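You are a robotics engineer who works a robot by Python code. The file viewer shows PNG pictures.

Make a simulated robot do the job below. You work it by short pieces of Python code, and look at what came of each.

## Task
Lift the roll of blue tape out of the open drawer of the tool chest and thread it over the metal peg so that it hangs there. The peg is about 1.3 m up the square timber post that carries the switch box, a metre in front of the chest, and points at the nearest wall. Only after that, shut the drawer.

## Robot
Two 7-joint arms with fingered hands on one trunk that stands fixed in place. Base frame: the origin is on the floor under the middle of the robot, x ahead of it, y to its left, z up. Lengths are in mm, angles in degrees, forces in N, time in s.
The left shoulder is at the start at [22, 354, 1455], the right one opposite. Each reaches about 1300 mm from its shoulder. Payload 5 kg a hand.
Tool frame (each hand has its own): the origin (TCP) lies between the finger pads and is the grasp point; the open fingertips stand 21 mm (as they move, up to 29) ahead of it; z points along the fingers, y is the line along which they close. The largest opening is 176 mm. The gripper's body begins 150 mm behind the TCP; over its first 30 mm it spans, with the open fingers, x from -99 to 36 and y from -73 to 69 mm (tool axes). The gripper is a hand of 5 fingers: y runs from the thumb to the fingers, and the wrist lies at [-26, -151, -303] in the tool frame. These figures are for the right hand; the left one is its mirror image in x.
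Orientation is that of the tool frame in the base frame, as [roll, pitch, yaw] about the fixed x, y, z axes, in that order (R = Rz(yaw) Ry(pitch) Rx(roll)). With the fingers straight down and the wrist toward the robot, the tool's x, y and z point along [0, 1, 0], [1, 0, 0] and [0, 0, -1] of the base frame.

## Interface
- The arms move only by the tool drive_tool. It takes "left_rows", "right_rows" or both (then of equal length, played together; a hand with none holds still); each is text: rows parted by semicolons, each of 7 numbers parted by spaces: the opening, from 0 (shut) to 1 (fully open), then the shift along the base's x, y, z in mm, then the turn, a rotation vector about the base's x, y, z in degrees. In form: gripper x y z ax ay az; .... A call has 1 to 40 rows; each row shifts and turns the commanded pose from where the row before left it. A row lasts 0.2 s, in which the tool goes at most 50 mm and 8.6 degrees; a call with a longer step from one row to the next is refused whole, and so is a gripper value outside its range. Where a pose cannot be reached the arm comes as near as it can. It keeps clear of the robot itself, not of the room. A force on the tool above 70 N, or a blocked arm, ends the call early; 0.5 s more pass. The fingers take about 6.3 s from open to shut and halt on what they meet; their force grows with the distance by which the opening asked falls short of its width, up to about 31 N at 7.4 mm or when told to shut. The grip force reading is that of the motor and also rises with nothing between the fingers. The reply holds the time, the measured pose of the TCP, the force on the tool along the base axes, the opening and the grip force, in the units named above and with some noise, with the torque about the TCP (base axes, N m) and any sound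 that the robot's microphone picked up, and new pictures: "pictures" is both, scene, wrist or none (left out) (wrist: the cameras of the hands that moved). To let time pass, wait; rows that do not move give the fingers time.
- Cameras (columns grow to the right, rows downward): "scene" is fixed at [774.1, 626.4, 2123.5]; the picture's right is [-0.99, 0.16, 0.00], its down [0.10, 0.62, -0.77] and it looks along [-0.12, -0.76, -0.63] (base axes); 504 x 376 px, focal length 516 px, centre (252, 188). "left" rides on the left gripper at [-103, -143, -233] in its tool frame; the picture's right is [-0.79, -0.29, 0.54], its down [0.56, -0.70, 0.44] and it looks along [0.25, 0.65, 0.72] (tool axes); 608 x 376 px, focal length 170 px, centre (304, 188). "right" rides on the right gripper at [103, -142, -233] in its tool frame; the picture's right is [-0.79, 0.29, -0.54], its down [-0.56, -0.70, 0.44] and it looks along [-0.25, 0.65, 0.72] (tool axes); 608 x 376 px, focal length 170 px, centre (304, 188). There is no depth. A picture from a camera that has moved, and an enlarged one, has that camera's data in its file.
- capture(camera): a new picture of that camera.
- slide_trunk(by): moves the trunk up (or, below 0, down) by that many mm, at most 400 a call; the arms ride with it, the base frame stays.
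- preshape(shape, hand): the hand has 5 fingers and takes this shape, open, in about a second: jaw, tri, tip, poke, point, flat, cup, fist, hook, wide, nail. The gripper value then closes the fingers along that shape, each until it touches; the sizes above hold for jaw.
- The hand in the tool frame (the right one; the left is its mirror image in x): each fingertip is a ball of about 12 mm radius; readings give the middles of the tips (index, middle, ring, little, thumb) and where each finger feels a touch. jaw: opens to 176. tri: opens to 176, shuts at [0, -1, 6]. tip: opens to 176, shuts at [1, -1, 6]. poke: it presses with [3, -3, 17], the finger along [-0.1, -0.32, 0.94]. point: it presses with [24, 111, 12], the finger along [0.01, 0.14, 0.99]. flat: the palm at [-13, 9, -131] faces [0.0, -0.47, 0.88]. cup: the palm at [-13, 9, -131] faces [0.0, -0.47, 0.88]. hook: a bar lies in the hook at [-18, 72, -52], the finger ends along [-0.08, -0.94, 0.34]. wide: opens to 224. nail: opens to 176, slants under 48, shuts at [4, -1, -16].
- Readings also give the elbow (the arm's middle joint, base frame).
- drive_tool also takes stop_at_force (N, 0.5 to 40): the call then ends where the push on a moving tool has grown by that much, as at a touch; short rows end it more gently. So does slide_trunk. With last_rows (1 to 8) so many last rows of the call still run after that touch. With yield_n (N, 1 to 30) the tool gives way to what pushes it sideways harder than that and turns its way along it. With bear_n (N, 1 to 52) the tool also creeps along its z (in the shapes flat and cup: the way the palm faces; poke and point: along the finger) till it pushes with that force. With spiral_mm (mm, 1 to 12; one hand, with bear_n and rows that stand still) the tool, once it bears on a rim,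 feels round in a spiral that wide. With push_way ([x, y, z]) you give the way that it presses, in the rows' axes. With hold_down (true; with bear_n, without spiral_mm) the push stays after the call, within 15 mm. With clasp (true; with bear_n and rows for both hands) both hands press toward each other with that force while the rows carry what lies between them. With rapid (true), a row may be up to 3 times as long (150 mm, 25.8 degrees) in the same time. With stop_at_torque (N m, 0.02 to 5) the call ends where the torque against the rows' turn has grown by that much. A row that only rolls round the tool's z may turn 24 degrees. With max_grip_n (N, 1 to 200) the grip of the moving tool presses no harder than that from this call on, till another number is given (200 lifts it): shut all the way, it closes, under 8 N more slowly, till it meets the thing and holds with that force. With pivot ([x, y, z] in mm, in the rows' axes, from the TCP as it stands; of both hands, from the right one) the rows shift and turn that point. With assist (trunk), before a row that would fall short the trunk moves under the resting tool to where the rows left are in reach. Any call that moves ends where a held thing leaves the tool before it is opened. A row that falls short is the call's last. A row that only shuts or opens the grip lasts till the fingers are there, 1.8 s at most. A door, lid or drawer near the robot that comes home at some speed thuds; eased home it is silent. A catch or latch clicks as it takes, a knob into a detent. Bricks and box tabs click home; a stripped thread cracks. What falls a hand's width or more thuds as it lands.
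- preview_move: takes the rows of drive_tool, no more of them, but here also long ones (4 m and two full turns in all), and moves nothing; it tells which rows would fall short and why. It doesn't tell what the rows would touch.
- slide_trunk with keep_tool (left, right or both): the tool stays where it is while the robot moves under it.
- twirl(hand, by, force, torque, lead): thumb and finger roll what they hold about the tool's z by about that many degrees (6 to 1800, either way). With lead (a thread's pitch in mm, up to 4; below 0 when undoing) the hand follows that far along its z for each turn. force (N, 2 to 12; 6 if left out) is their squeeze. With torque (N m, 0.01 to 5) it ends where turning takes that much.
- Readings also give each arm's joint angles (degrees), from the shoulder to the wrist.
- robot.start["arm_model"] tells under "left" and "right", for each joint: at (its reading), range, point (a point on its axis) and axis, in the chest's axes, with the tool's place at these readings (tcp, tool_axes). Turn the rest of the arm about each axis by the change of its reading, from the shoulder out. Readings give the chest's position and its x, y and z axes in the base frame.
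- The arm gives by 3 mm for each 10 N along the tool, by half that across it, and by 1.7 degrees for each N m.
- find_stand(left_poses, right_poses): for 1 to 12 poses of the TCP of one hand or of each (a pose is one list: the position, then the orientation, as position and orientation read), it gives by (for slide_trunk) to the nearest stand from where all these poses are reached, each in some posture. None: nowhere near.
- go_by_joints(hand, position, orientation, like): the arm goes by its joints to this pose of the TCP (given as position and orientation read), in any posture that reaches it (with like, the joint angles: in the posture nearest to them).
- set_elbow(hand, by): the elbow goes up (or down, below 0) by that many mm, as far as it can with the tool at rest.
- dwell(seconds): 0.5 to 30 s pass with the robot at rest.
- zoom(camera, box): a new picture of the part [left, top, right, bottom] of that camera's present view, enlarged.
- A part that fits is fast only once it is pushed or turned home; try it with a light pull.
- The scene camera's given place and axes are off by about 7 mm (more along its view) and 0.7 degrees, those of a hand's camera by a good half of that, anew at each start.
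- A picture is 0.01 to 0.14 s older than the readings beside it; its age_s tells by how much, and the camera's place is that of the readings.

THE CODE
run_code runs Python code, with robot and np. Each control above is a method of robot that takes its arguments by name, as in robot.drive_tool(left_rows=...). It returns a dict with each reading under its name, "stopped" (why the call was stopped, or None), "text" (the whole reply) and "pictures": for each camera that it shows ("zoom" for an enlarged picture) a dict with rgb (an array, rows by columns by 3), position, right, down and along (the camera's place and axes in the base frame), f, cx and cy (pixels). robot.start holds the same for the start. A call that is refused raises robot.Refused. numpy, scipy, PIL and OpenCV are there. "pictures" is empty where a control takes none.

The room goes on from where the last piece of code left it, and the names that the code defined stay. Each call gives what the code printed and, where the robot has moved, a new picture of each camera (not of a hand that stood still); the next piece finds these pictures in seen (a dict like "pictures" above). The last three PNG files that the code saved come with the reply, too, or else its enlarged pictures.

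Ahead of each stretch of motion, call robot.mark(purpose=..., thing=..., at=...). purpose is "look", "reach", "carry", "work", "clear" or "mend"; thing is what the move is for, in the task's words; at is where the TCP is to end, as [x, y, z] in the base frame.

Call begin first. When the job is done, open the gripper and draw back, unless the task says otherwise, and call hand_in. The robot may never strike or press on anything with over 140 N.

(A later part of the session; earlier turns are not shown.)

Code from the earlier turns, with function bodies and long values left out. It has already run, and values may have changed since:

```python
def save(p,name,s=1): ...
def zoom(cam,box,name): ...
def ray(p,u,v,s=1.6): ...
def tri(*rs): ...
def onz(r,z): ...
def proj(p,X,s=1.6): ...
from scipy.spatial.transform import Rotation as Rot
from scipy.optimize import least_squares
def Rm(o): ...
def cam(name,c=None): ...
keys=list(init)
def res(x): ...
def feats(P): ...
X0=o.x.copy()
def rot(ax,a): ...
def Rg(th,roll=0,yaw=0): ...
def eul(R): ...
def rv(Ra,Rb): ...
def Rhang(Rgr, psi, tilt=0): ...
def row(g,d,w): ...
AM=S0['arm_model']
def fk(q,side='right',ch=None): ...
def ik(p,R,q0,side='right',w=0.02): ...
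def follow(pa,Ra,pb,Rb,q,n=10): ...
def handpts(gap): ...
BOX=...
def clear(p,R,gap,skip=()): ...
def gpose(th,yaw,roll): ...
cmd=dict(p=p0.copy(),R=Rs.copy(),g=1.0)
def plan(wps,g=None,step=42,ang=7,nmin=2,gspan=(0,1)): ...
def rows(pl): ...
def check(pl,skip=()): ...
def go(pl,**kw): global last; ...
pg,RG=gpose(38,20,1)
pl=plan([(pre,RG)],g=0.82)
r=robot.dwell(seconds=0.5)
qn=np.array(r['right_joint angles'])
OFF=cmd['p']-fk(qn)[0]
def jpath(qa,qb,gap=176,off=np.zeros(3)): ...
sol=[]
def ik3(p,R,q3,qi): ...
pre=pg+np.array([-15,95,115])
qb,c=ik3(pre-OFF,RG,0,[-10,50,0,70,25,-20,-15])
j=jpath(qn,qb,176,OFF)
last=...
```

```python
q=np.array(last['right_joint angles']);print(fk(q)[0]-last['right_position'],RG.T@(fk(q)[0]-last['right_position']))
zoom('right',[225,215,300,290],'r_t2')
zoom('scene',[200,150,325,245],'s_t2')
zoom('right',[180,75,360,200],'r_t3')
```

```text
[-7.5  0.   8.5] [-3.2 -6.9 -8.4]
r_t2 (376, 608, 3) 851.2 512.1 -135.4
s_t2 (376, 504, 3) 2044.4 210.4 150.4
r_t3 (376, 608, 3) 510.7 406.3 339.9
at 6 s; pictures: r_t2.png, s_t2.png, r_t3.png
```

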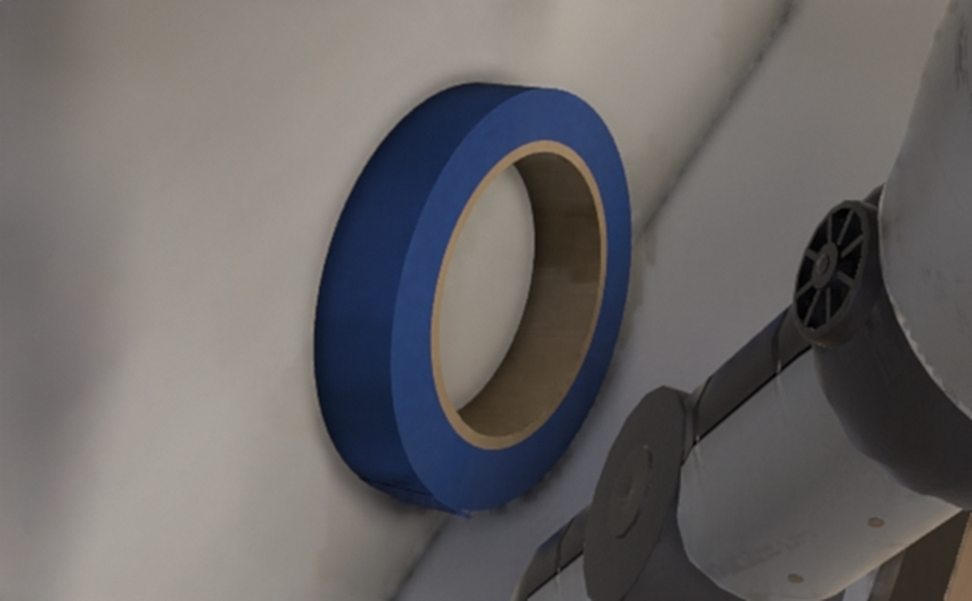

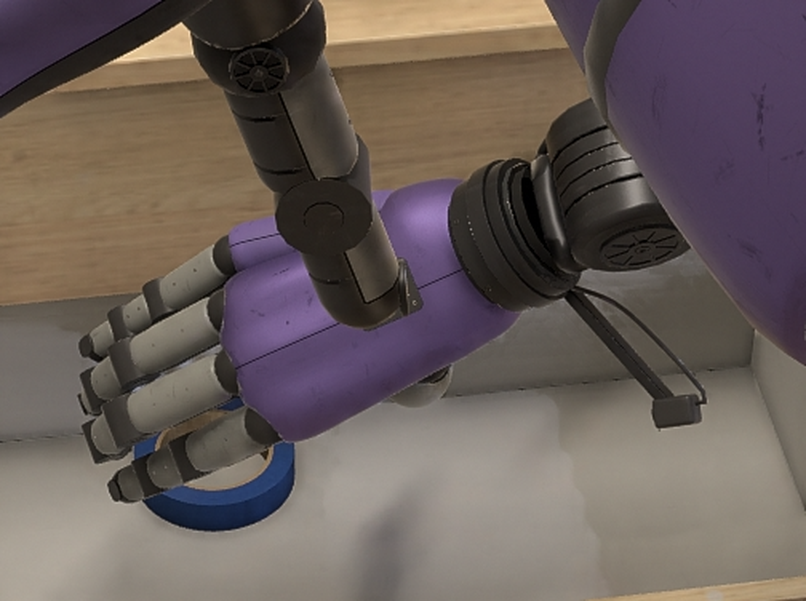

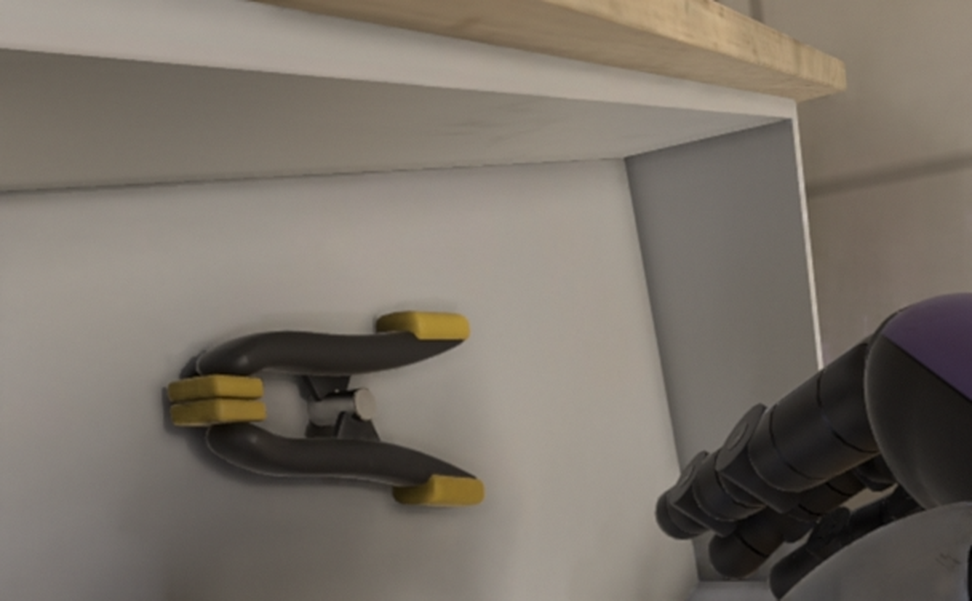

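```python
def circ(c,r,n=np.array([0,0,1.]),N=360):
    n=n/np.linalg.norm(n);a=np.cross(n,[0.1,1,0.05]);a/=np.linalg.norm(a);b=np.cross(n,a);t=np.linspace(0,2*np.pi,N)
    return np.array(c)+r*(np.outer(np.cos(t),a)+np.outer(np.sin(t),b))
def cdist(c,P3,pts):
    U=proj(c,P3);A=U[:-1];D=U[1:]-A;out=[]
    for p in pts:
        t=np.clip(((p-A)*D).sum(1)/(D*D).sum(1),0,1);E=p-A-D*t[:,None];d=np.linalg.norm(E,axis=1);i=d.argmin()
        out.append(d[i]*np.sign(D[i,0]*E[i,1]-D[i,1]*E[i,0]))
    return np.array(out)
def res2(x):
    r=list(res(x[:-3]));ro,ri,h=x[-3:];P=dict(zip(keys,x[18:-3]))
    cr=cam('r_t2',x[12:18]);cs=cam('s_tape',x[:6]);c1=cam('r_c1',x[12:18]);c3=cam('r_t3',x[12:18])
    T=[P['rx'],P['ry'],P['zf']+h];B=[P['rx'],P['ry'],P['zf']]
    r+=list(cdist(cr,circ(T,ro),np.array([(545,88),(632,235),(391,350),(470,511),(435,185),(600,390)]))/2)
    r+=list(cdist(cr,circ(T,ri),np.array([(543,153),(601,250),(439,340),(495,436)]))/2)
    r+=list(cdist(cr,circ(B,ro),np.array([(314,345),(368,163),(480,82),(340,455)]))/2)
    r+=list(cdist(cs,circ(T,ro),np.array([(290,276),(482,268),(386,207),(386,338)]))/1.5)
    r+=list(cdist(cs,circ(B,ro),np.array([(386,367)]))/1.5)
    r+=list(cdist(c1,circ(B,ro),np.array([(404,400)]))/1.5)
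    r+=list((proj(c3,[P['cx'],P['cy'],P['cz']])-[364,404])/2)
    F,L=feats(P);r+=list((proj(c3,F[1][0])-[847,89])/2)
    A,B_,_=L[3];a=proj(cr,A+(B_-A)*.3);b=proj(cr,B_);d=(b-a)/np.linalg.norm(b-a)
    for u,v in[(393,600),(700,160)]: r.append(((u-a[0])*d[1]-(v-a[1])*d[0])/3)
    return np.array(r)
x=X0.copy();x[18+keys.index('rx')]=601;x[18+keys.index('ry')]=-1051
o=least_squares(res2,np.r_[x,56,38,24],loss='soft_l1')
sd=np.sqrt(np.abs(np.diag(np.linalg.pinv(o.jac.T@o.jac))))
np.set_printoptions(precision=2)
print(o.x[:18].reshape(3,6),o.x[-3:]);G=dict(zip(keys,o.x[18:]));print({k:(round(float(v),1),round(float(s),1)) for (k,v),s in zip(G.items(),sd[18:])});print(o.fun[-26:])
CAL={'s':o.x[:6],'l':o.x[6:12],'r':o.x[12:18]};X1=o.x.copy()
P=np.array(last['right_position']);Q=Rm(last['right_orientation'])
print([proj(cam('s_t2'),P+Q@t) for t in last['right_fingertips']])
# little finger outline in the tool frame
for uv,y in [((114,310),105),((148,282),95),((218,237),55),((445,180),-70)]:
    o_,d_=ray(cam('s_t2'),*uv);o_=Q.T@(o_-P);d_=Q.T@d_
    print([ (o_+d_*(z-o_[2])/d_[2]).round() for z in (-50,-100,-150,-220)])
```

```text
[[-1.36  1.08 11.85 -0.06 -0.31 -0.24]
 [-4.01  0.44 -3.66  0.02 -0.01  0.2 ]
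 [-0.35  1.39  3.61  0.   -0.22 -0.15]] [55.76 37.52 24.21]
{'yaw': (-0.2, 0.2), 'xf': (1033.6, 2.9), 'yf': (-717.3, 2.6), 'zt': (695.5, 1.9), 'zb': (510.4, 2.7), 'yu': (-1057.2, 2.5), 'zu': (698.8, 2.4), 'kx1': (825.9, 2.8), 'kx2': (369.6, 2.9), 'kz': (595.0, 2.4), 'kl': (26.5, 1.2), 'xi': (990.8, 3.3), 'xi2': (204.4, 3.4), 'yb': (-1101.7, 2.2), 'zf': (536.9, 2.3), 'th': (16.8, 1.0), 'tx': (1046.8, 3.3), 'ty': (-1044.8, 4.8), 'tz': (899.6, 4.2), 'cx': (625.2, 2.5), 'cy': (-836.0, 2.3), 'cz': (560.3, 2.6), 'px': (590.5, 1.9), 'py': (-46.4, 3.5), 'pz': (1318.2, 3.0), 'qx': (499.9, 2.0), 'qy': (-95.1, 3.6), 'qw': (97.1, 0.9), 'rx': (603.7, 2.8), 'ry': (-1044.1, 2.0), 'sx': (334.7, 2.9), 'wx': (1198.7, 3.0), 'wy': (-1496.5, 4.9)}
[-0.04 -0.02 -0.03 -0.29 -0.41 -0.14 -0.09  0.18  0.42 -0.25  0.31 -0.05  0.1  -0.04  0.26  0.82  0.36  0.3  -0.53 -0.29  0.07 -0.05 -0.03  0.24  0.17 -2.19]
[array([127.77, 482.11]), array([112.04, 438.58]), array([ 96.29, 395.81]), array([ 96.39, 342.84]), array([396.15, 370.62])]
[array([-89.,  86., -50.]), array([ -80.,  103., -100.]), array([ -72.,  120., -150.]), array([ -60.,  143., -220.])]
[array([-99.,  58., -50.]), array([ -90.,   76., -100.]), array([ -82.,   93., -150.]), array([ -70.,  118., -220.])]
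[array([-113.,    2.,  -50.]), array([-104.,   22., -100.]), array([ -95.,   41., -150.]), array([ -82.,   67., -220.])]
[array([-103., -162.,  -50.]), array([ -94., -138., -100.]), array([ -85., -115., -150.]), array([ -73.,  -82., -220.])]
at 6 s; pictures: none, as the robot has not moved
```

```python
np.set_printoptions(precision=1)
BOX.update({'floor':([190,-1115,500],[1000,-735,537]),'back':([190,-1115,500],[1000,-1102,685]),'front':([160,-747,510],[1034,-717,696]),
 'upper':([160,-1490,699],[1034,-1057,880]),'top':([146,-1490,877],[1047,-1044,900]),'knob1':([352,-1057,766],[388,-1030,802]),'knob2':([808,-1057,766],[844,-1030,802])})
C=np.array([603.7,-1044.1,549.])
def gpose(th,yaw,roll):
    R=Rg(th,roll,yaw)
    p=C-R@np.array([-1,0,15.]); p[2]=537+13.5-(R@np.array([11,68,16.]))[2]
    return p,R
pg,RG=gpose(38,20,1);print(pg,clear(pg,RG,136),clear(pg,RG,100))
up=np.array([-4,10,24.])
pl=[(cmd['p']+(pg+up-cmd['p'])*t,RG,1-0.24*min(1,t*1.4)) for t in np.linspace(0,1,5)[1:]]
check(pl)
go(pl,stop_at_force=20)
zoom('right',[245,165,365,285],'r_t4')
zoom('scene',[195,165,305,250],'s_t4')
```

```text
[  600.1 -1034.7   568.7] {'floor': (4, 'indextip'), 'back': (22, 'thumbtip'), 'upper': (19, 'little'), 'top': (65, 'wrist'), 'knob1': (36, 'wrist'), 'clamp': (49, 'index')} {'floor': (2, 'indextip'), 'back': (26, 'thumbtip'), 'upper': (16, 'little'), 'top': (65, 'wrist'), 'knob1': (36, 'wrist'), 'clamp': (53, 'index')}
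4 {'upper': (19, 'little'), 'clamp': (60, 'index'), 'floor': (28, 'indextip'), 'back': (32, 'thumbtip'), 'knob1': (45, 'wrist'), 'top': (66, 'wrist')} every row is in reach
time: 11.5
left_position: [750.8, -145.4, 1467.4]
left_orientation: [179.9, -0.2, 90.2]
left_contact_force: [0.4, -0.3, -0.5]
left_torque: [-0.03, 0.0, 0.01]
left_finger_gap: 175.9
left_grip_force: 0.0
left_shape: jaw
left_fingertips: [[-11.3, 99.9, 6.3], [18.8, 100.0, 7.6], [48.4, 101.4, 0.0], [74.9, 97.8, -32.1], [0.0, -100.9, 4.8]]
left_joint angles: [111.8, -0.7, -77.9, 77.1, 71.0, -97.9, 74.8]
left_elbow: [484.4, 312.5, 1644.1]
right_position: [593.5, -1025.2, 593.0]
right_orientation: [178.6, 37.9, 109.1]
right_contact_force: [-0.2, -0.3, 0.4]
right_torque: [0.0, 0.03, 0.03]
right_finger_gap: 132.2
right_grip_force: 0.1
right_shape: jaw
right_fingertips: [[10.5, 79.3, 6.9], [-19.2, 78.1, 7.5], [-48.2, 80.9, 0.1], [-75.4, 82.2, -25.3], [-0.2, -81.3, 5.2]]
right_joint angles: [7.3, 56.6, -38.2, 48.9, 41.3, 6.3, -16.1]
right_elbow: [83.6, -758.0, 1165.1]
right joints allow a turn about the tool's z of: [130.0, 0.0]
trunk travel left (down, up): [-613.0, 188.0]
chest position: [22.4, -0.9, 1454.9]
chest axes: [[0.9998, 0.0002, -0.0218], [-0.0002, 1.0, 0.0001], [0.0218, -0.0001, 0.9998]]
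stops so far: 1, the hardest at 113 N
cmd [  596.1 -1024.7   592.7] [178.7  38.  109.2]
r_t4 (376, 608, 3) 532.0 300.9 72.1
s_t4 (376, 504, 3) 2284.9 260.8 101.7
at 11 s; pictures: scene, right, r_t4.png, s_t4.png
```

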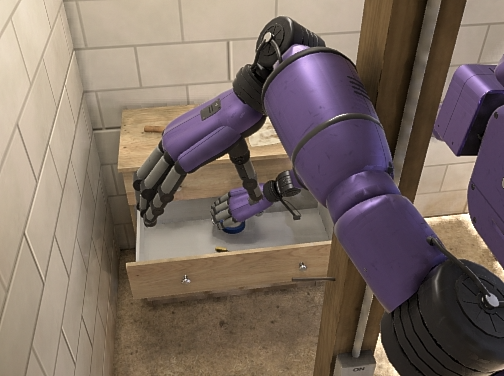

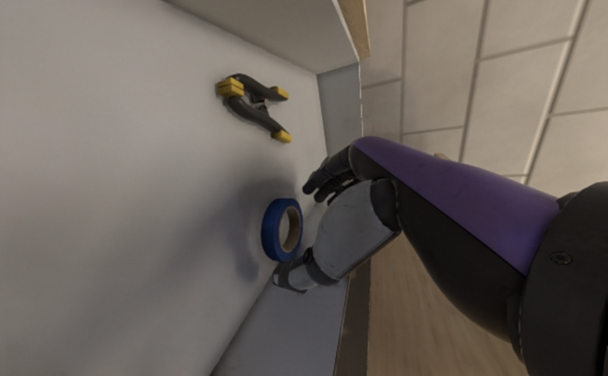

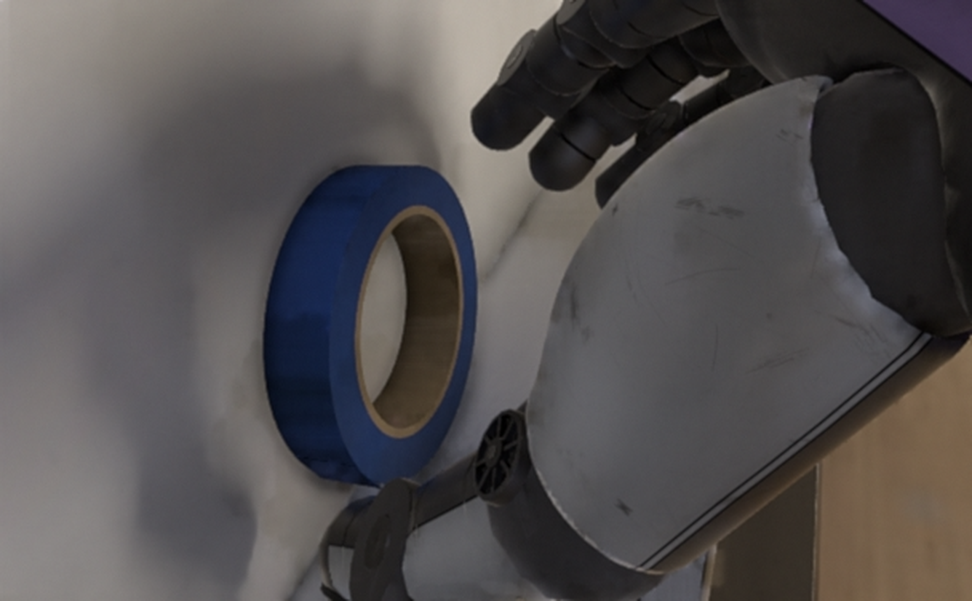

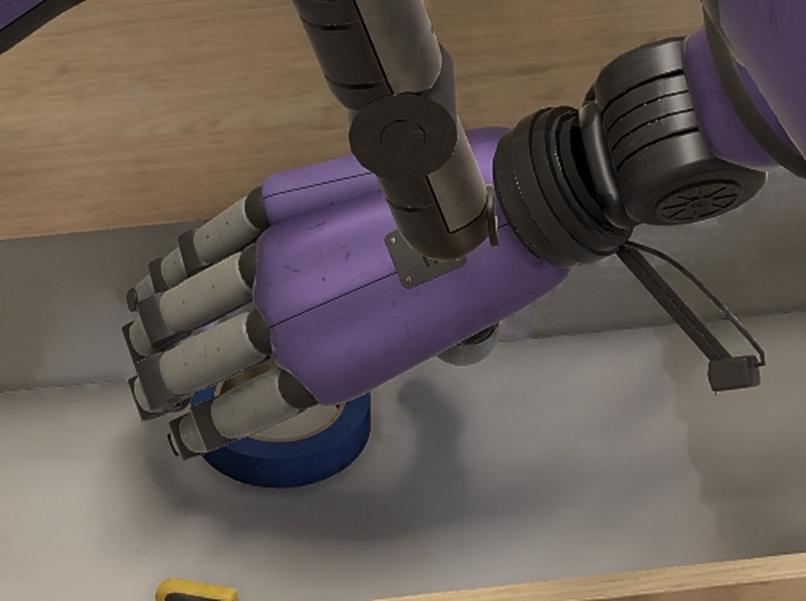

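```python
P=np.array(last['right_position']);Q=Rm(last['right_orientation'])
c=cam('r_t4')
print([proj(c,P+Q@t) for t in last['right_fingertips']])
def f(x):
    T=x+[0,0,24.2];B=x
    return np.r_[cdist(c,circ(T,55.8),np.array([(420,166),(477,285),(329,340),(455,415)])),cdist(c,circ(T,37.5),np.array([(417,214),(459,290),(360,345),(397,428)])),cdist(c,circ(B,55.8),np.array([(263,345),(357,165),(291,450),(290,228)]))]
o=least_squares(f,[603,-1044,537.]);print(o.x,o.fun)
def handpts(gap):
    y=gap/2+13; zt=7
    P=[]
    def seg(a,b,r,n,name):
        for t in np.linspace(0,1,n): P.append((np.array(a)*(1-t)+np.array(b)*t,r,name))
    for x,xm,dz,ym,zm,nm in [(11,20,0,55,-112,'index'),(-19,-17,0,60,-120,'middle'),(-48,-52,-7,55,-125,'ring'),(-75,-84,-30,35,-140,'little')]:
        pip=[xm,55+gap*.3-(12 if nm=='little' else 0),-52+dz*.7]
        seg([x,y,zt+dz],[x,y,zt+dz],12,1,nm+'tip');seg([x*.8+xm*.2,y*.8+pip[1]*.2,(zt+dz)*.8+pip[2]*.2],pip,14,4,nm);seg(pip,[xm,ym,zm],15,6,nm)
    seg([0,-y,zt-2],[0,-y,zt-2],12,1,'thumbtip');seg([0,-y-3,-30],[0,-55,-150],20,7,'thumb')
    for x in(-76,11): seg([x,25,-150],[x,-66,-201],25,6,'body')
    seg([-26,-100,-235],[-26,-151,-303],60,3,'wrist')
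    c=np.array([103,-142,-233.]);seg(c,c-30*np.array([-.25,.65,.72]),22,3,'cam')
    return P
for th,yaw,roll in[(38,20,1),(36,21,1)]:
    R=Rg(th,roll,yaw);p=C-R@np.array([0,-1,6.]);p[2]=537+13.5-(R@np.array([10.5,68,7.]))[2]
    print(p,clear(p,R,132),clear(p,R,100),[p+R@t for t in last['right_fingertips']])
```

```text
[array([500.6, 117.4]), array([557.3, 161.6]), array([625. , 188.1]), array([720.2, 198. ]), array([372.4, 553.4])]
[  605.2 -1046.2   537.4] [-0.6  0.1 -0.1 -0.5  1.   0.6  0.5  0.7  0.8  0.1 -0.7 -0.7]
[  603.3 -1040.3   561.3] {'floor': (1, 'indextip'), 'back': (20, 'thumbtip'), 'upper': (18, 'little'), 'top': (64, 'wrist'), 'knob1': (33, 'wrist'), 'clamp': (50, 'index')} {'floor': (1, 'indextip'), 'back': (25, 'thumbtip'), 'upper': (16, 'little'), 'top': (64, 'wrist'), 'knob1': (33, 'wrist'), 'clamp': (53, 'index')} [array([  676.6, -1009.3,   550.8]), array([  683.3, -1032.2,   568.6]), array([  691.8, -1048.6,   592.3]), array([  694.4, -1053.8,   629.1]), array([  528.1, -1071.2,   555.9])]
[  603.3 -1040.5   561.1] {'floor': (1, 'indextip'), 'back': (18, 'thumbtip'), 'upper': (16, 'little'), 'top': (51, 'wrist'), 'knob1': (23, 'wrist'), 'clamp': (51, 'index')} {'floor': (1, 'indextip'), 'back': (24, 'thumbtip'), 'upper': (14, 'little'), 'top': (51, 'wrist'), 'knob1': (23, 'wrist'), 'clamp': (54, 'index')} [array([  675.9, -1007.8,   550.8]), array([  683.3, -1031.1,   567.7]), array([  692.3, -1048.1,   590.8]), array([  695.5, -1054.5,   627.4]), array([  528.6, -1072.6,   555.6])]
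at 11 s; pictures: none, as the robot has not moved
```

```python
tgt=np.array([604,-1040.5,562.])+(cmd['p']-P)
d=tgt-cmd['p']
pl=[(cmd['p']+d*np.array([.8,.55,.45]),RG,.76),(cmd['p']+d*np.array([1,.9,.85]),RG,.76),(cmd['p']+d*np.array([1,1,.94]),RG,.76),(tgt,RG,.76)]
check(pl)
robot.mark(purpose='reach',thing='roll of blue tape',at=[604,-1040.5,562])
go(pl,stop_at_force=6)
zoom('right',[245,165,365,285],'r_t5')
```

```text
4 {'floor': (2, 'indextip'), 'back': (20, 'thumbtip'), 'upper': (18, 'little'), 'top': (63, 'wrist'), 'knob1': (35, 'wrist'), 'clamp': (50, 'index')} every row is in reach
time: 13.9
left_position: [750.5, -146.6, 1466.7]
left_orientation: [179.9, -0.2, 90.2]
left_contact_force: [0.1, -0.2, -0.5]
left_torque: [-0.02, -0.05, -0.02]
left_finger_gap: 175.9
left_grip_force: 0.1
left_shape: jaw
left_fingertips: [[-11.3, 99.9, 6.3], [18.8, 100.0, 7.6], [48.4, 101.4, 0.0], [74.9, 97.8, -32.1], [0.0, -100.9, 4.8]]
left_joint angles: [111.8, -0.7, -77.9, 77.1, 71.0, -97.9, 74.8]
left_elbow: [484.4, 312.5, 1644.1]
right_position: [605.7, -1040.3, 562.5]
right_orientation: [178.8, 37.8, 109.3]
right_contact_force: [-0.2, -0.5, -0.1]
right_torque: [0.03, 0.02, 0.04]
right_finger_gap: 132.2
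right_grip_force: 0.0
right_shape: jaw
right_fingertips: [[10.5, 79.3, 6.9], [-19.2, 78.1, 7.5], [-48.2, 80.9, 0.1], [-75.4, 82.2, -25.3], [-0.2, -81.3, 5.2]]
right_joint angles: [18.8, 52.9, -55.8, 34.5, 38.3, 14.0, -5.5]
right_elbow: [143.0, -735.4, 1148.1]
right joints allow a turn about the tool's z of: [80.0, -20.0]
trunk travel left (down, up): [-613.0, 188.0]
chest position: [22.5, -0.9, 1454.9]
chest axes: [[0.9998, 0.0002, -0.0219], [-0.0002, 1.0, 0.0002], [0.0219, -0.0002, 0.9998]]
stops so far: 1, the hardest at 113 N
cmd [  606.6 -1040.    561.7] [178.7  38.  109.2]
r_t5 (376, 608, 3) 532.0 300.9 72.1
at 14 s; pictures: scene, right, r_t5.png
```

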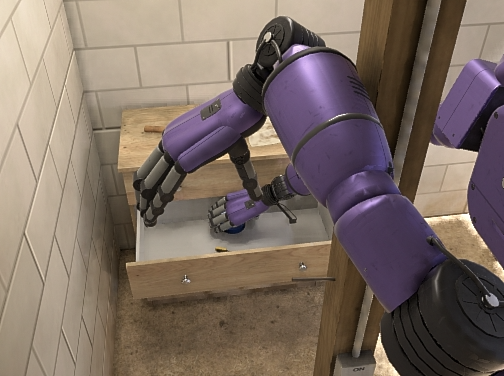

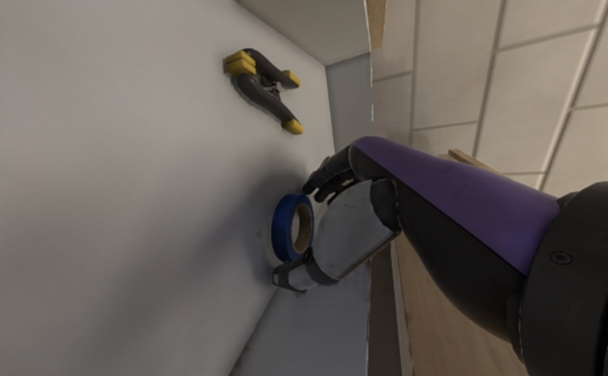

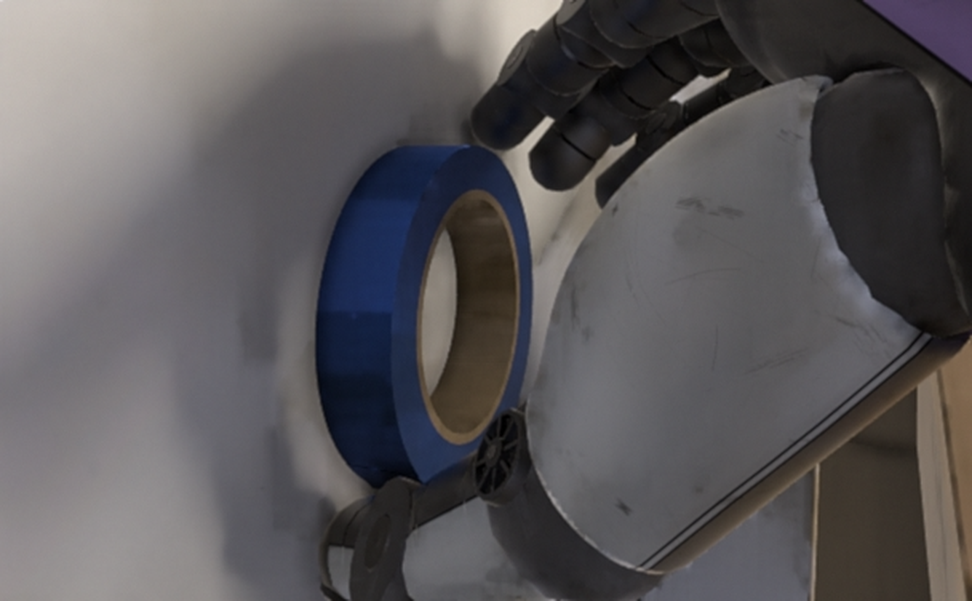

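```python
go([(cmd['p'],RG,0.53)]*3,max_grip_n=16)
zoom('right',[245,165,365,285],'r_t6')
```

```text
time: 15.6
left_position: [750.5, -146.4, 1466.8]
left_orientation: [179.9, -0.2, 90.2]
left_contact_force: [0.0, -0.8, -0.3]
left_mean force: [-0.06, -0.22, -0.25]
left_torque: [0.02, 0.0, -0.02]
left_finger_gap: 175.9
left_grip_force: 0.0
left_shape: jaw
left_fingertips: [[-11.3, 99.9, 6.3], [18.8, 100.0, 7.6], [48.4, 101.4, 0.0], [74.9, 97.8, -32.1], [0.0, -100.9, 4.8]]
left_joint angles: [111.8, -0.7, -77.9, 77.1, 71.0, -97.9, 74.8]
left_elbow: [485.5, 313.5, 1644.8]
right_position: [605.9, -1040.5, 562.2]
right_orientation: [178.3, 37.9, 109.1]
right_contact_force: [0.1, -0.5, 1.7]
right_mean force: [-0.07, -0.16, 0.72]
right_torque: [-0.01, -0.16, -0.01]
right_finger_gap: 100.5
right_grip_force: 16.1
right_shape: jaw
right_fingertips: [[11.0, 65.1, 7.2], [-20.3, 60.8, 6.2], [-48.3, 58.2, 0.3], [-73.8, 62.7, -20.7], [-0.3, -62.9, 5.3]]
right_touch: [[10.7, 58.2, 9.5], [-12.6, 57.0, 12.8], -, -, [0.7, -51.9, 5.5]]
right_joint angles: [18.6, 52.8, -55.4, 34.5, 38.4, 14.2, -5.8]
right_elbow: [145.4, -734.9, 1151.3]
right joints allow a turn about the tool's z of: [80.0, -20.0]
trunk travel left (down, up): [-613.0, 188.0]
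chest position: [22.5, -0.8, 1454.9]
chest axes: [[0.9998, 0.0001, -0.0218], [-0.0001, 1.0, 0.0001], [0.0218, -0.0001, 0.9998]]
stops so far: 1, the hardest at 113 N
cmd [  606.6 -1040.    561.7] [178.7  38.  109.2]
r_t6 (376, 608, 3) 532.0 300.9 72.1
at 16 s; pictures: scene, right, r_t6.png
```

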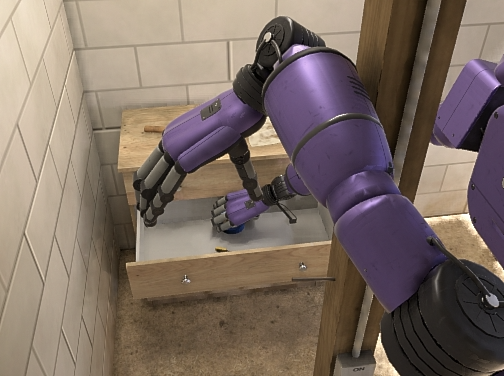

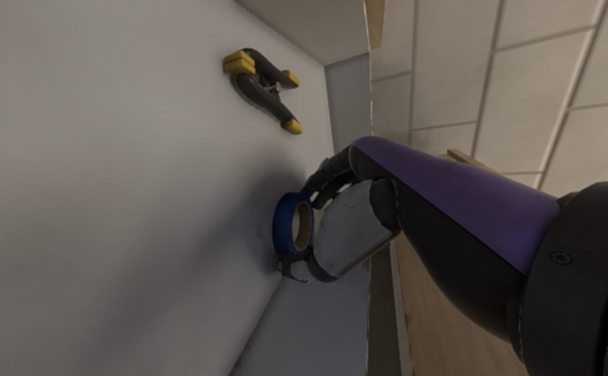

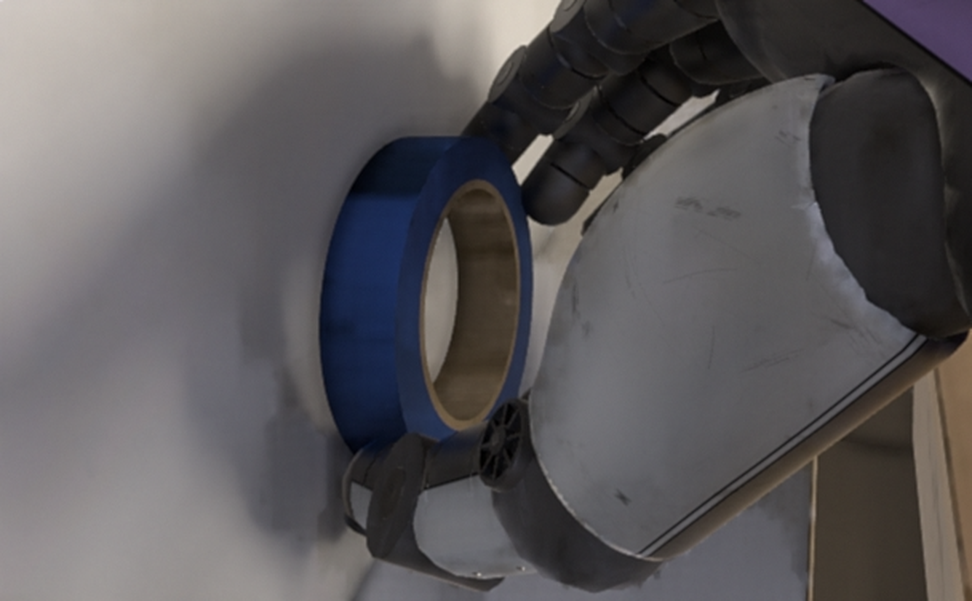

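```python
P=np.array(last['right_position']);Q=Rm(last['right_orientation']);qn=np.array(last['right_joint angles'])
print(fk(qn)[0]-P)
BOX['peg']=([499,-51,1296],[592,-42,1323]);BOX['lthumb']=([632,-168,1449],[690,-128,1620]);BOX['lfing']=([790,-172,1449],[880,-55,1620]);BOX['lpalm']=([590,-270,1590],[830,-45,1800])
ct=np.array([0,3,6.])
def elbows(qa,qb): return np.array([fk(qa+(qb-qa)*t)[0] for t in np.linspace(0,1,9)])
for lift in ([592,-975,640],[590,-945,700]):
    lift=np.array(lift,float)
    ql,c_=ik3(lift-[7,0,-8],RG,-55,[10,60,-55,65,20,0,0]);print('lift',ql,c_)
    for psi in(-40,-25,-10):
      for yw in (0,-12):
        Rh=rot('z',yw)@Rhang(Rg(38,1),psi,5)
        ph=np.array([645,-50,1312.])-Rh@ct
        qh,c_=ik3(ph-[10,0,-8],Rh,-75,[70,20,-75,55,0,100,105])
        print(psi,yw,qh,round(c_),jpath(ql,qh,100,np.array([10,0,-8.])))
print(elbows(ql,qh))
```

```text
[-7.3  1.7  7.9]
lift [ 10.5  67.7 -55.   67.2 -49.2 -13.3  88.2] 3.211679248040904e-26
-40 0 [ 75.5  21.5 -75.   56.5 -11.   96.1 118. ] 0 (308, 620, {'front': (-20, 'thumb', np.float64(0.2)), 'upper': (49, 'littletip', np.float64(0.0)), 'clamp': (25, 'thumbtip', np.float64(0.15)), 'floor': (50, 'thumbtip', np.float64(0.15)), 'peg': (51, 'indextip', np.float64(1.0)), 'lfing': (32, 'body', np.float64(1.0)), 'lthumb': (47, 'index', np.float64(1.0))})
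-40 -12 [ 73.4  31.3 -75.   70.9 -10.   79.7 117.2] 0 (288, 633, {'front': (-20, 'thumb', np.float64(0.2)), 'upper': (49, 'littletip', np.float64(0.0)), 'clamp': (40, 'thumbtip', np.float64(0.1)), 'floor': (65, 'thumbtip', np.float64(0.1)), 'lfing': (44, 'body', np.float64(1.0)), 'peg': (56, 'indextip', np.float64(1.0)), 'lthumb': (34, 'index', np.float64(1.0))})
-25 0 [ 72.3  18.5 -75.   51.4  -2.4 101.9 107.1] 0 (316, 609, {'front': (-20, 'thumb', np.float64(0.2)), 'upper': (49, 'littletip', np.float64(0.0)), 'clamp': (15, 'thumbtip', np.float64(0.15)), 'floor': (40, 'thumbtip', np.float64(0.15)), 'peg': (51, 'indextip', np.float64(1.0)), 'lthumb': (42, 'index', np.float64(1.0)), 'lfing': (48, 'body', np.float64(1.0))})
-25 -12 [ 70.   28.6 -75.   66.5  -1.   85.7 103.3] 0 (295, 624, {'front': (-20, 'thumb', np.float64(0.2)), 'upper': (49, 'littletip', np.float64(0.0)), 'clamp': (29, 'thumbtip', np.float64(0.15)), 'floor': (54, 'thumbtip', np.float64(0.15)), 'peg': (54, 'indextip', np.float64(1.0)), 'lthumb': (34, 'index', np.float64(1.0)), 'lfing': (52, 'ring', np.float64(1.0))})
-10 0 [ 69.8  13.7 -75.   44.2   5.6 110.3  97.9] 0 (329, 596, {'front': (-20, 'thumb', np.float64(0.2)), 'upper': (49, 'littletip', np.float64(0.0)), 'clamp': (2, 'thumbtip', np.float64(0.15)), 'floor': (26, 'thumbtip', np.float64(0.2)), 'peg': (52, 'indextip', np.float64(1.0)), 'lthumb': (44, 'index', np.float64(1.0)), 'lfing': (56, 'ring', np.float64(1.0))})
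-10 -12 [ 67.3  24.1 -75.   60.1   6.5  94.5  91.4] 0 (307, 611, {'front': (-20, 'thumb', np.float64(0.2)), 'upper': (49, 'littletip', np.float64(0.0)), 'clamp': (17, 'thumbtip', np.float64(0.15)), 'floor': (42, 'thumbtip', np.float64(0.15)), 'peg': (52, 'indextip', np.float64(1.0)), 'lthumb': (41, 'index', np.float64(1.0)), 'lfing': (57, 'little', np.float64(1.0))})
lift [  9.2  74.8 -55.   80.2 -30.4 -18.7  72.7] 2.4749356175340084e-25
-40 0 [ 75.5  21.5 -75.   56.5 -11.   96.1 118. ] 0 (291, 682, {'front': (-20, 'thumb', np.float64(0.2)), 'peg': (51, 'indextip', np.float64(1.0)), 'lfing': (32, 'body', np.float64(1.0)), 'lthumb': (47, 'index', np.float64(1.0))})
-40 -12 [ 73.4  31.3 -75.   70.9 -10.   79.7 117.2] 0 (271, 693, {'front': (-12, 'indextip', np.float64(0.15)), 'lthumb': (34, 'index', np.float64(1.0)), 'lfing': (44, 'body', np.float64(1.0)), 'peg': (56, 'indextip', np.float64(1.0))})
-25 0 [ 72.3  18.5 -75.   51.4  -2.4 101.9 107.1] 0 (299, 671, {'front': (-19, 'thumb', np.float64(0.2)), 'peg': (51, 'indextip', np.float64(1.0)), 'lthumb': (42, 'index', np.float64(1.0)), 'lfing': (48, 'body', np.float64(1.0))})
-25 -12 [ 70.   28.6 -75.   66.5  -1.   85.7 103.3] 0 (278, 684, {'front': (-20, 'thumb', np.float64(0.2)), 'peg': (54, 'indextip', np.float64(1.0)), 'lthumb': (34, 'index', np.float64(1.0)), 'lfing': (52, 'ring', np.float64(1.0))})
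-10 0 [ 69.8  13.7 -75.   44.2   5.6 110.3  97.9] 0 (311, 659, {'front': (-14, 'middle', np.float64(0.15)), 'clamp': (64, 'thumbtip', np.float64(0.15)), 'peg': (52, 'indextip', np.float64(1.0)), 'lthumb': (44, 'index', np.float64(1.0)), 'lfing': (56, 'ring', np.float64(1.0))})
-10 -12 [ 67.3  24.1 -75.   60.1   6.5  94.5  91.4] 0 (290, 672, {'front': (-20, 'thumb', np.float64(0.2)), 'peg': (52, 'indextip', np.float64(1.0)), 'lthumb': (41, 'index', np.float64(1.0)), 'lfing': (57, 'little', np.float64(1.0))})
[[ 583.  -945.   708. ]
 [ 645.4 -792.9  672.9]
 [ 706.3 -628.1  687.6]
 [ 753.3 -466.2  749.2]
 [ 776.9 -321.4  847.9]
 [ 772.9 -204.3  969.1]
 [ 743.2 -121.  1096.6]
 [ 695.   -72.5 1216.2]
 [ 638.9  -55.1 1318. ]]
at 16 s; pictures: none, as the robot has not moved
```

```python
OFF=np.array([7.3,-1.7,-7.9])
nt=Q.T@np.array([0,0,-1.])
hp0=handpts
def handpts(gap):
    L=hp0(gap)
    if HOLD: L+=[(p,14,'tape') for p in circ(ct,44,nt,17)]
    return L
HOLD=True
def ikw(p,q3,w,qi):
    o=least_squares(lambda x:fk(np.r_[x[0],x[1],q3,x[2],w])[0]+OFF-p,[qi[0],qi[1],qi[3]]);x=o.x
    return np.r_[x[0],x[1],q3,x[2],w]
Rh=rot('z',-6)@Rhang(Rg(38,1),-20,5)
ph=np.array([655,-70,1295.])-Rh@ct
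qh,c_=ik3(ph-[10,0,-8],Rh,-75,[70,20,-75,55,0,100,105]);print(qh)
for w in ([38,14,-6],[35,8,0],[30,12,5]):
    ql=ikw(np.array([600,-995,615.]),-55,w,qn);Rl=fk(ql)[1]@fk(qn)[1].T@RG
    print(ql,rv(RG,Rl),jpath(qn,ql,100,OFF))
    for pm,wm in(([620,-800,900],[25,35,30]),([640,-720,920],[22,45,40])):
        qm=ikw(np.array(pm,float),-62,wm,ql)
        print('   ',qm,fk(qm)[2][3],jpath(ql,qm,100,OFF));print('       ',jpath(qm,qh,100,OFF))
```

```text
[ 69.7  22.  -75.   53.4   0.5  99.8 101.1]
[ 12.7  63.4 -55.   52.8  38.   14.   -6. ] [1.6 0.3 9.8] (3, 570, {'floor': (3, 'indextip', np.float64(0.0)), 'back': (1, 'tape', np.float64(0.0)), 'upper': (15, 'little', np.float64(0.0)), 'top': (47, 'wrist', np.float64(0.75)), 'knob1': (29, 'wrist', np.float64(0.25)), 'clamp': (53, 'index', np.float64(0.1))})
    [ 18.4  89.7 -62.   84.1  25.   35.   30. ] [  50.4 -852.9 1427.3] (47, 623, {'floor': (56, 'indextip', np.float64(0.0)), 'back': (48, 'tape', np.float64(0.0)), 'upper': (40, 'tape', np.float64(0.2)), 'top': (39, 'wrist', np.float64(0.2)), 'knob1': (41, 'wrist', np.float64(0.0)), 'clamp': (55, 'index', np.float64(0.0))})
        (134, 908, {'peg': (46, 'tape', np.float64(1.0)), 'lthumb': (48, 'index', np.float64(1.0)), 'lfing': (66, 'middle', np.float64(1.0))})
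    [ 21.   84.8 -62.   81.2  22.   45.   40. ] [  66.8 -848.  1388.3] (58, 623, {'floor': (56, 'indextip', np.float64(0.0)), 'back': (48, 'tape', np.float64(0.0)), 'upper': (43, 'littletip', np.float64(0.0)), 'top': (45, 'wrist', np.float64(0.1)), 'knob1': (41, 'wrist', np.float64(0.0)), 'clamp': (55, 'index', np.float64(0.0))})
        (104, 928, {'peg': (46, 'tape', np.float64(1.0)), 'lthumb': (48, 'index', np.float64(1.0)), 'lfing': (66, 'middle', np.float64(1.0))})
[ 14.   63.9 -55.   54.6  35.    8.    0. ] [3.2 3.  6. ] (3, 570, {'floor': (3, 'indextip', np.float64(0.0)), 'back': (1, 'tape', np.float64(0.0)), 'upper': (15, 'little', np.float64(0.0)), 'top': (51, 'wrist', np.float64(0.5)), 'knob1': (31, 'wrist', np.float64(0.0)), 'clamp': (53, 'index', np.float64(0.15))})
    [ 18.4  89.7 -62.   84.1  25.   35.   30. ] [  50.4 -852.9 1427.3] (47, 623, {'floor': (54, 'indextip', np.float64(0.0)), 'back': (48, 'tape', np.float64(0.0)), 'upper': (37, 'little', np.float64(0.0)), 'top': (43, 'body', np.float64(0.15)), 'knob1': (55, 'wrist', np.float64(0.0)), 'clamp': (56, 'tape', np.float64(0.0))})
        (134, 908, {'peg': (46, 'tape', np.float64(1.0)), 'lthumb': (48, 'index', np.float64(1.0)), 'lfing': (66, 'middle', np.float64(1.0))})
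    [ 21.   84.8 -62.   81.2  22.   45.   40. ] [  66.8 -848.  1388.3] (59, 623, {'floor': (54, 'indextip', np.float64(0.0)), 'back': (48, 'tape', np.float64(0.0)), 'upper': (37, 'little', np.float64(0.0)), 'top': (50, 'body', np.float64(0.1)), 'knob1': (55, 'wrist', np.float64(0.0)), 'clamp': (56, 'tape', np.float64(0.0))})
        (104, 928, {'peg': (46, 'tape', np.float64(1.0)), 'lthumb': (48, 'index', np.float64(1.0)), 'lfing': (66, 'middle', np.float64(1.0))})
[ 13.7  63.6 -55.   52.7  30.   12.    5. ] [4.2 1.5 7.5] (3, 570, {'floor': (3, 'indextip', np.float64(0.0)), 'back': (1, 'tape', np.float64(0.0)), 'upper': (15, 'little', np.float64(0.0)), 'top': (44, 'wrist', np.float64(0.7)), 'knob1': (29, 'wrist', np.float64(0.3)), 'clamp': (54, 'index', np.float64(0.0))})
    [ 18.4  89.7 -62.   84.1  25.   35.   30. ] [  50.4 -852.9 1427.3] (43, 623, {'floor': (56, 'tape', np.float64(0.0)), 'back': (48, 'tape', np.float64(0.0)), 'upper': (38, 'little', np.float64(0.0)), 'top': (37, 'wrist', np.float64(0.2)), 'knob1': (44, 'wrist', np.float64(0.0)), 'clamp': (56, 'tape', np.float64(0.0))})
        (134, 908, {'peg': (46, 'tape', np.float64(1.0)), 'lthumb': (48, 'index', np.float64(1.0)), 'lfing': (66, 'middle', np.float64(1.0))})
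    [ 21.   84.8 -62.   81.2  22.   45.   40. ] [  66.8 -848.  1388.3] (54, 623, {'floor': (56, 'tape', np.float64(0.0)), 'back': (48, 'tape', np.float64(0.0)), 'upper': (38, 'little', np.float64(0.0)), 'top': (42, 'wrist', np.float64(0.1)), 'knob1': (44, 'wrist', np.float64(0.0)), 'clamp': (56, 'tape', np.float64(0.0))})
        (104, 928, {'peg': (46, 'tape', np.float64(1.0)), 'lthumb': (48, 'index', np.float64(1.0)), 'lfing': (66, 'middle', np.float64(1.0))})
at 16 s; pictures: none, as the robot has not moved
```

```python
tgt=np.array([602,-982,622.]);d=tgt-cmd['p']
pl=[(cmd['p']+d*t,rot('z',6*t)@RG,.53) for t in (.25,.6,1)]
check(pl)
robot.mark(purpose='carry',thing='roll of blue tape',at=[float(v) for v in tgt])
go(pl,stop_at_force=15)
zoom('right',[245,165,365,285],'r_t7')
```

```text
3 {'floor': (17, 'indextip'), 'back': (16, 'tape'), 'upper': (24, 'little'), 'top': (66, 'wrist'), 'knob1': (42, 'wrist'), 'clamp': (49, 'index')} every row is in reach
time: 19.4
left_position: [750.6, -146.6, 1466.8]
left_orientation: [179.9, -0.2, 90.2]
left_contact_force: [0.0, 0.5, -0.1]
left_torque: [0.01, -0.03, -0.02]
left_finger_gap: 175.9
left_grip_force: 0.0
left_shape: jaw
left_fingertips: [[-11.3, 99.9, 6.3], [18.8, 100.0, 7.6], [48.4, 101.4, 0.0], [74.9, 97.8, -32.1], [0.0, -100.9, 4.8]]
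left_joint angles: [111.8, -0.7, -77.9, 77.1, 71.0, -97.9, 74.8]
left_elbow: [485.5, 313.5, 1644.8]
right_position: [603.9, -983.1, 622.4]
right_orientation: [179.0, 37.8, 115.1]
right_contact_force: [0.4, 0.1, -1.4]
right_torque: [-0.01, -0.01, -0.01]
right_finger_gap: 97.8
right_grip_force: 16.3
right_shape: jaw
right_fingertips: [[11.3, 66.0, 6.8], [-21.0, 59.9, 5.8], [-48.3, 58.2, 0.3], [-73.8, 62.7, -20.7], [-0.2, -61.6, 5.2]]
right_touch: [[10.8, 55.7, 6.0], [-11.7, 57.6, 14.6], -, -, [0.7, -51.0, 4.3]]
right_joint angles: [1.4, 59.8, -33.1, 59.6, 39.4, 3.4, -17.7]
right_elbow: [59.8, -777.2, 1184.4]
right joints allow a turn about the tool's z of: [360.0, 0.0]
trunk travel left (down, up): [-613.0, 188.0]
chest position: [22.5, -1.0, 1454.9]
chest axes: [[0.9998, 0.0001, -0.0218], [-0.0001, 1.0, 0.0003], [0.0218, -0.0003, 0.9998]]
stops so far: 1, the hardest at 113 N
cmd [ 602. -982.  622.] [178.7  38.  115.2]
r_t7 (376, 608, 3) 532.0 300.9 72.1
at 19 s; pictures: scene, right, r_t7.png
```

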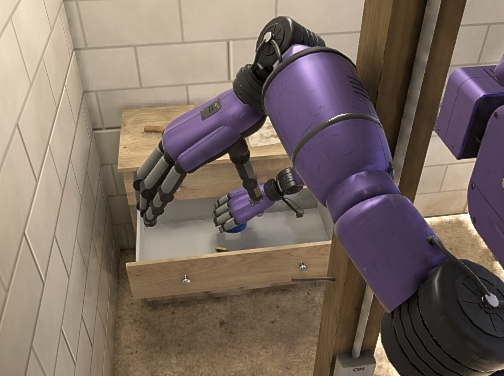

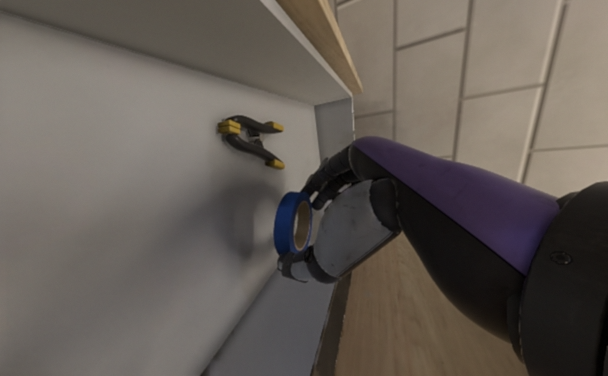

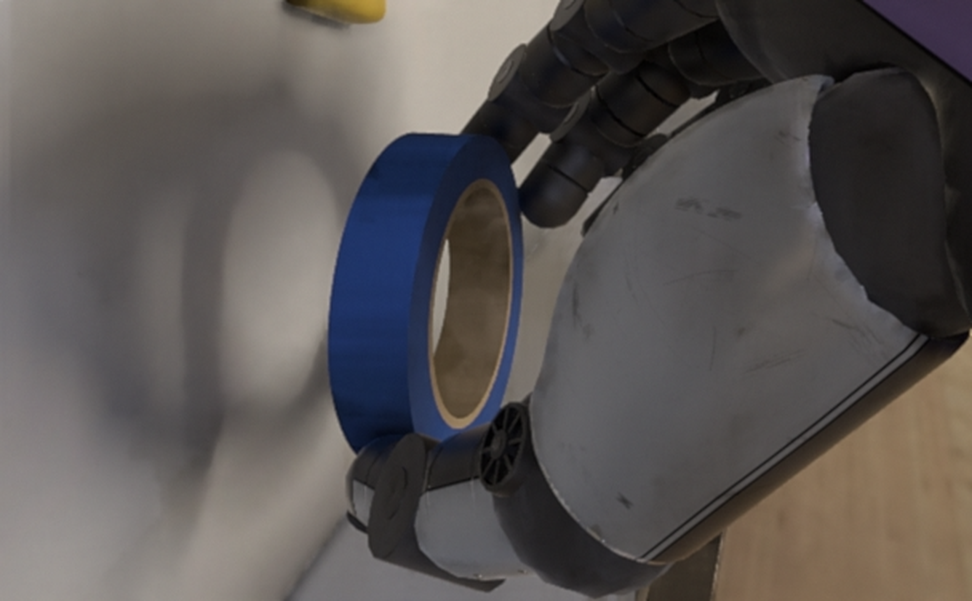

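```python
def fitring(name,top,inner,bot,P,Q,c0,n0):
    c=cam(name)
    def un(x):
        n=Rot.from_rotvec(np.radians([x[3],x[4],0])).as_matrix()@n0;return x[:3],n
    def f(x):
        cc,n=un(x);cc=P+Q@cc;n=Q@n
        return np.r_[cdist(c,circ(cc-12.1*n,55.8,n),np.array(top)),cdist(c,circ(cc-12.1*n,37.5,n),np.array(inner)),cdist(c,circ(cc+12.1*n,55.8,n),np.array(bot))]
    o=least_squares(f,np.r_[c0,0,0]);print(o.fun);return un(o.x)
P=np.array(last['right_position']);Q=Rm(last['right_orientation']);qn=np.array(last['right_joint angles'])
ct,nt=fitring('r_t7',[(478,135),(523,255),(409,340),(505,390)],[(484,186),(510,270),(433,340),(458,419)],[(329,335),(415,132),(345,435),(355,205)],P,Q,ct,nt)
print(ct,nt*100,np.degrees(np.arctan2(nt[0],nt[2])))
OFF=P-fk(qn)[0];dR=fk(qn)[1].T@Q;print(OFF)
Rh=rot('z',-8)@Rhang(Rg(32,1),-22,5)
ph=np.array([648,-62,1300.])-Rh@ct
qh,c_=ik3(ph-[12,0,-8],Rh,-78,[70,20,-75,55,0,100,105]);print(qh,c_,fk(qh)[2][3])
qm=ikw(np.array([650,-730,910.]),-50,[25,42,25],qn);print(qm,fk(qm)[2][3],jpath(qn,qm,100,OFF));print(jpath(qm,qh,100,OFF));print(elbows(qm,qh))
```

```text
[ 0.2  0.3  0.3  0.2 -2.3 -0.4 -0.8 -0.9 -0.8  1.2  0.7  0.8]
[ 6.7  0.3 10.9] [68.7 -3.7 72.5] 43.461485373852504
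[ 8.4 -2.  -8.2]
[ 71.7  19.3 -78.   50.2   2.4 102.1 104.2] 2.486435339295484e-25 [ 482.8 -485.1 1307.4]
[  8.9  84.3 -50.   83.   25.   42.   25. ] [  57.9 -847.8 1381.9] (72, 631, {'floor': (55, 'tape', np.float64(0.0)), 'back': (60, 'tape', np.float64(0.0)), 'upper': (49, 'littletip', np.float64(0.0)), 'clamp': (48, 'tape', np.float64(0.0))})
(113, 918, {'peg': (37, 'tape', np.float64(1.0)), 'lthumb': (49, 'index', np.float64(1.0)), 'lfing': (59, 'middle', np.float64(1.0))})
[[ 641.6 -728.   918.2]
 [ 677.8 -639.4  934.7]
 [ 709.2 -543.   966.6]
 [ 730.7 -443.8 1012.5]
 [ 738.9 -347.1 1068.9]
 [ 732.5 -257.8 1131. ]
 [ 712.9 -179.6 1193.8]
 [ 683.4 -114.9 1253.7]
 [ 648.6  -64.  1308.7]]
at 19 s; pictures: none, as the robot has not moved
```

```python
def Rring(nt,psi,tilt,yw=0):
    yt=np.array([0,1.,0]);yt=yt-nt*(yt@nt);yt/=np.linalg.norm(yt);mt=np.cross(nt,yt)
    s,c=np.sin(np.radians(psi)),np.cos(np.radians(psi))
    B=np.array([[0,-s,c],[0,c,s],[-1,0,0]]).T
    return rot('z',yw)@rot('y',-tilt)@B@np.array([yt,mt,nt])
Rh=Rring(nt,-20,6);print(np.linalg.det(Rh),Rh@nt*100)
ph=np.array([645,-52,1308.])-Rh@ct
qh,c_=ik3(ph-[10,0,-8],Rh,-78,[70,20,-75,55,0,100,105]);j=jpath(qm,qh,100,OFF);print(qh,c_,j)
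fl=lambda a:[float(v) for v in a]
def gj(p,R,q):
    global last
    last=robot.go_by_joints(hand='right',position=fl(p),orientation=fl(eul(R)),like=fl(q))
    cmd.update(p=np.array(p,float),R=R.copy())
    if last['stopped']: cmd.update(p=np.array(last['right_position']),R=Rm(last['right_orientation']))
    print('\n'.join(l for l in last['text'].split('\n') if not l.startswith('left')));return last
if all(v[0]>25 for v in j[2].values()):
    robot.mark(purpose='carry',thing='roll of blue tape',at=fl(ph))
    gj(fk(qm)[0]+OFF,Rot.from_matrix(fk(qm)[1]@dR).as_matrix(),qm)
    qa=np.array(last['right_joint angles']);j=jpath(qa,qh,100,OFF);print(j)
    if not last['stopped'] and last['right_grip_force']>8 and 'right_touch' in last and all(v[0]>25 for v in j[2].values()):
        gj(ph,Rh,qh)
        zoom('right',[225,165,345,285],'r_p1');zoom('scene',[215,215,355,335],'s_p1');zoom('left',[290,280,430,376],'l_p1')
```

```text
1.0 [-99.5  -0.  -10.5]
[ 72.3  21.1 -78.   54.    2.4  98.7  99.2] 2.3282510418135433e-24 (115, 918, {'peg': (40, 'tape', np.float64(1.0)), 'lthumb': (39, 'index', np.float64(1.0)), 'lfing': (49, 'ring', np.float64(1.0))})
time: 22.6
right_position: [650.4, -730.4, 909.3]
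right_orientation: [144.9, 18.2, 131.1]
right_contact_force: [-0.1, 0.5, -1.4]
right_torque: [-0.02, 0.03, -0.01]
right_finger_gap: 97.7
right_grip_force: 16.1
right_shape: jaw
right_fingertips: [[11.3, 66.0, 6.8], [-21.0, 59.9, 5.8], [-48.3, 58.2, 0.3], [-73.8, 62.7, -20.7], [-0.2, -61.6, 5.2]]
right_touch: [[10.3, 56.0, 6.9], [-12.4, 58.0, 15.0], -, -, [0.5, -50.5, 4.6]]
right_joint angles: [7.8, 84.7, -49.1, 83.3, 24.8, 42.2, 24.7]
right_elbow: [57.5, -848.1, 1382.8]
trunk travel left (down, up): [-613.0, 188.0]
chest position: [22.4, -0.9, 1455.1]
chest axes: [[0.9998, 0.0, -0.0217], [0.0, 1.0, 0.0002], [0.0217, -0.0002, 0.9998]]
stops so far: 1, the hardest at 113 N
(114, 920, {'peg': (40, 'tape', np.float64(1.0)), 'lthumb': (39, 'index', np.float64(1.0)), 'lfing': (49, 'ring', np.float64(1.0))})
time: 29.9
right_position: [656.8, -54.9, 1310.0]
right_orientation: [107.0, -11.6, -136.8]
right_contact_force: [0.3, -0.3, -1.1]
right_torque: [-0.03, -0.04, 0.03]
right_finger_gap: 98.4
right_grip_force: 16.1
right_shape: jaw
right_fingertips: [[10.4, 66.0, 6.9], [-18.6, 60.2, 6.2], [-48.3, 58.2, 0.3], [-73.8, 62.7, -20.7], [-0.5, -61.7, 5.8]]
right_touch: [[8.9, 57.0, 7.1], [-10.9, 58.3, 14.6], -, -, [0.9, -50.8, 5.3]]
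right_joint angles: [74.7, 22.8, -83.2, 57.0, 5.9, 97.2, 96.3]
right_elbow: [479.3, -512.2, 1330.4]
trunk travel left (down, up): [-613.0, 188.0]
chest position: [24.1, 0.3, 1454.4]
chest axes: [[0.9998, 0.0, -0.0222], [0.0, 1.0, 0.0], [0.0222, 0.0, 0.9998]]
stops so far: 1, the hardest at 113 N
r_p1 (376, 608, 3) 532.0 363.5 72.1
s_p1 (376, 504, 3) 1618.4 148.6 -84.6
l_p1 (376, 608, 3) 665.0 84.7 -360.3
at 30 s; pictures: scene, right, r_p1.png, s_p1.png, l_p1.png
```

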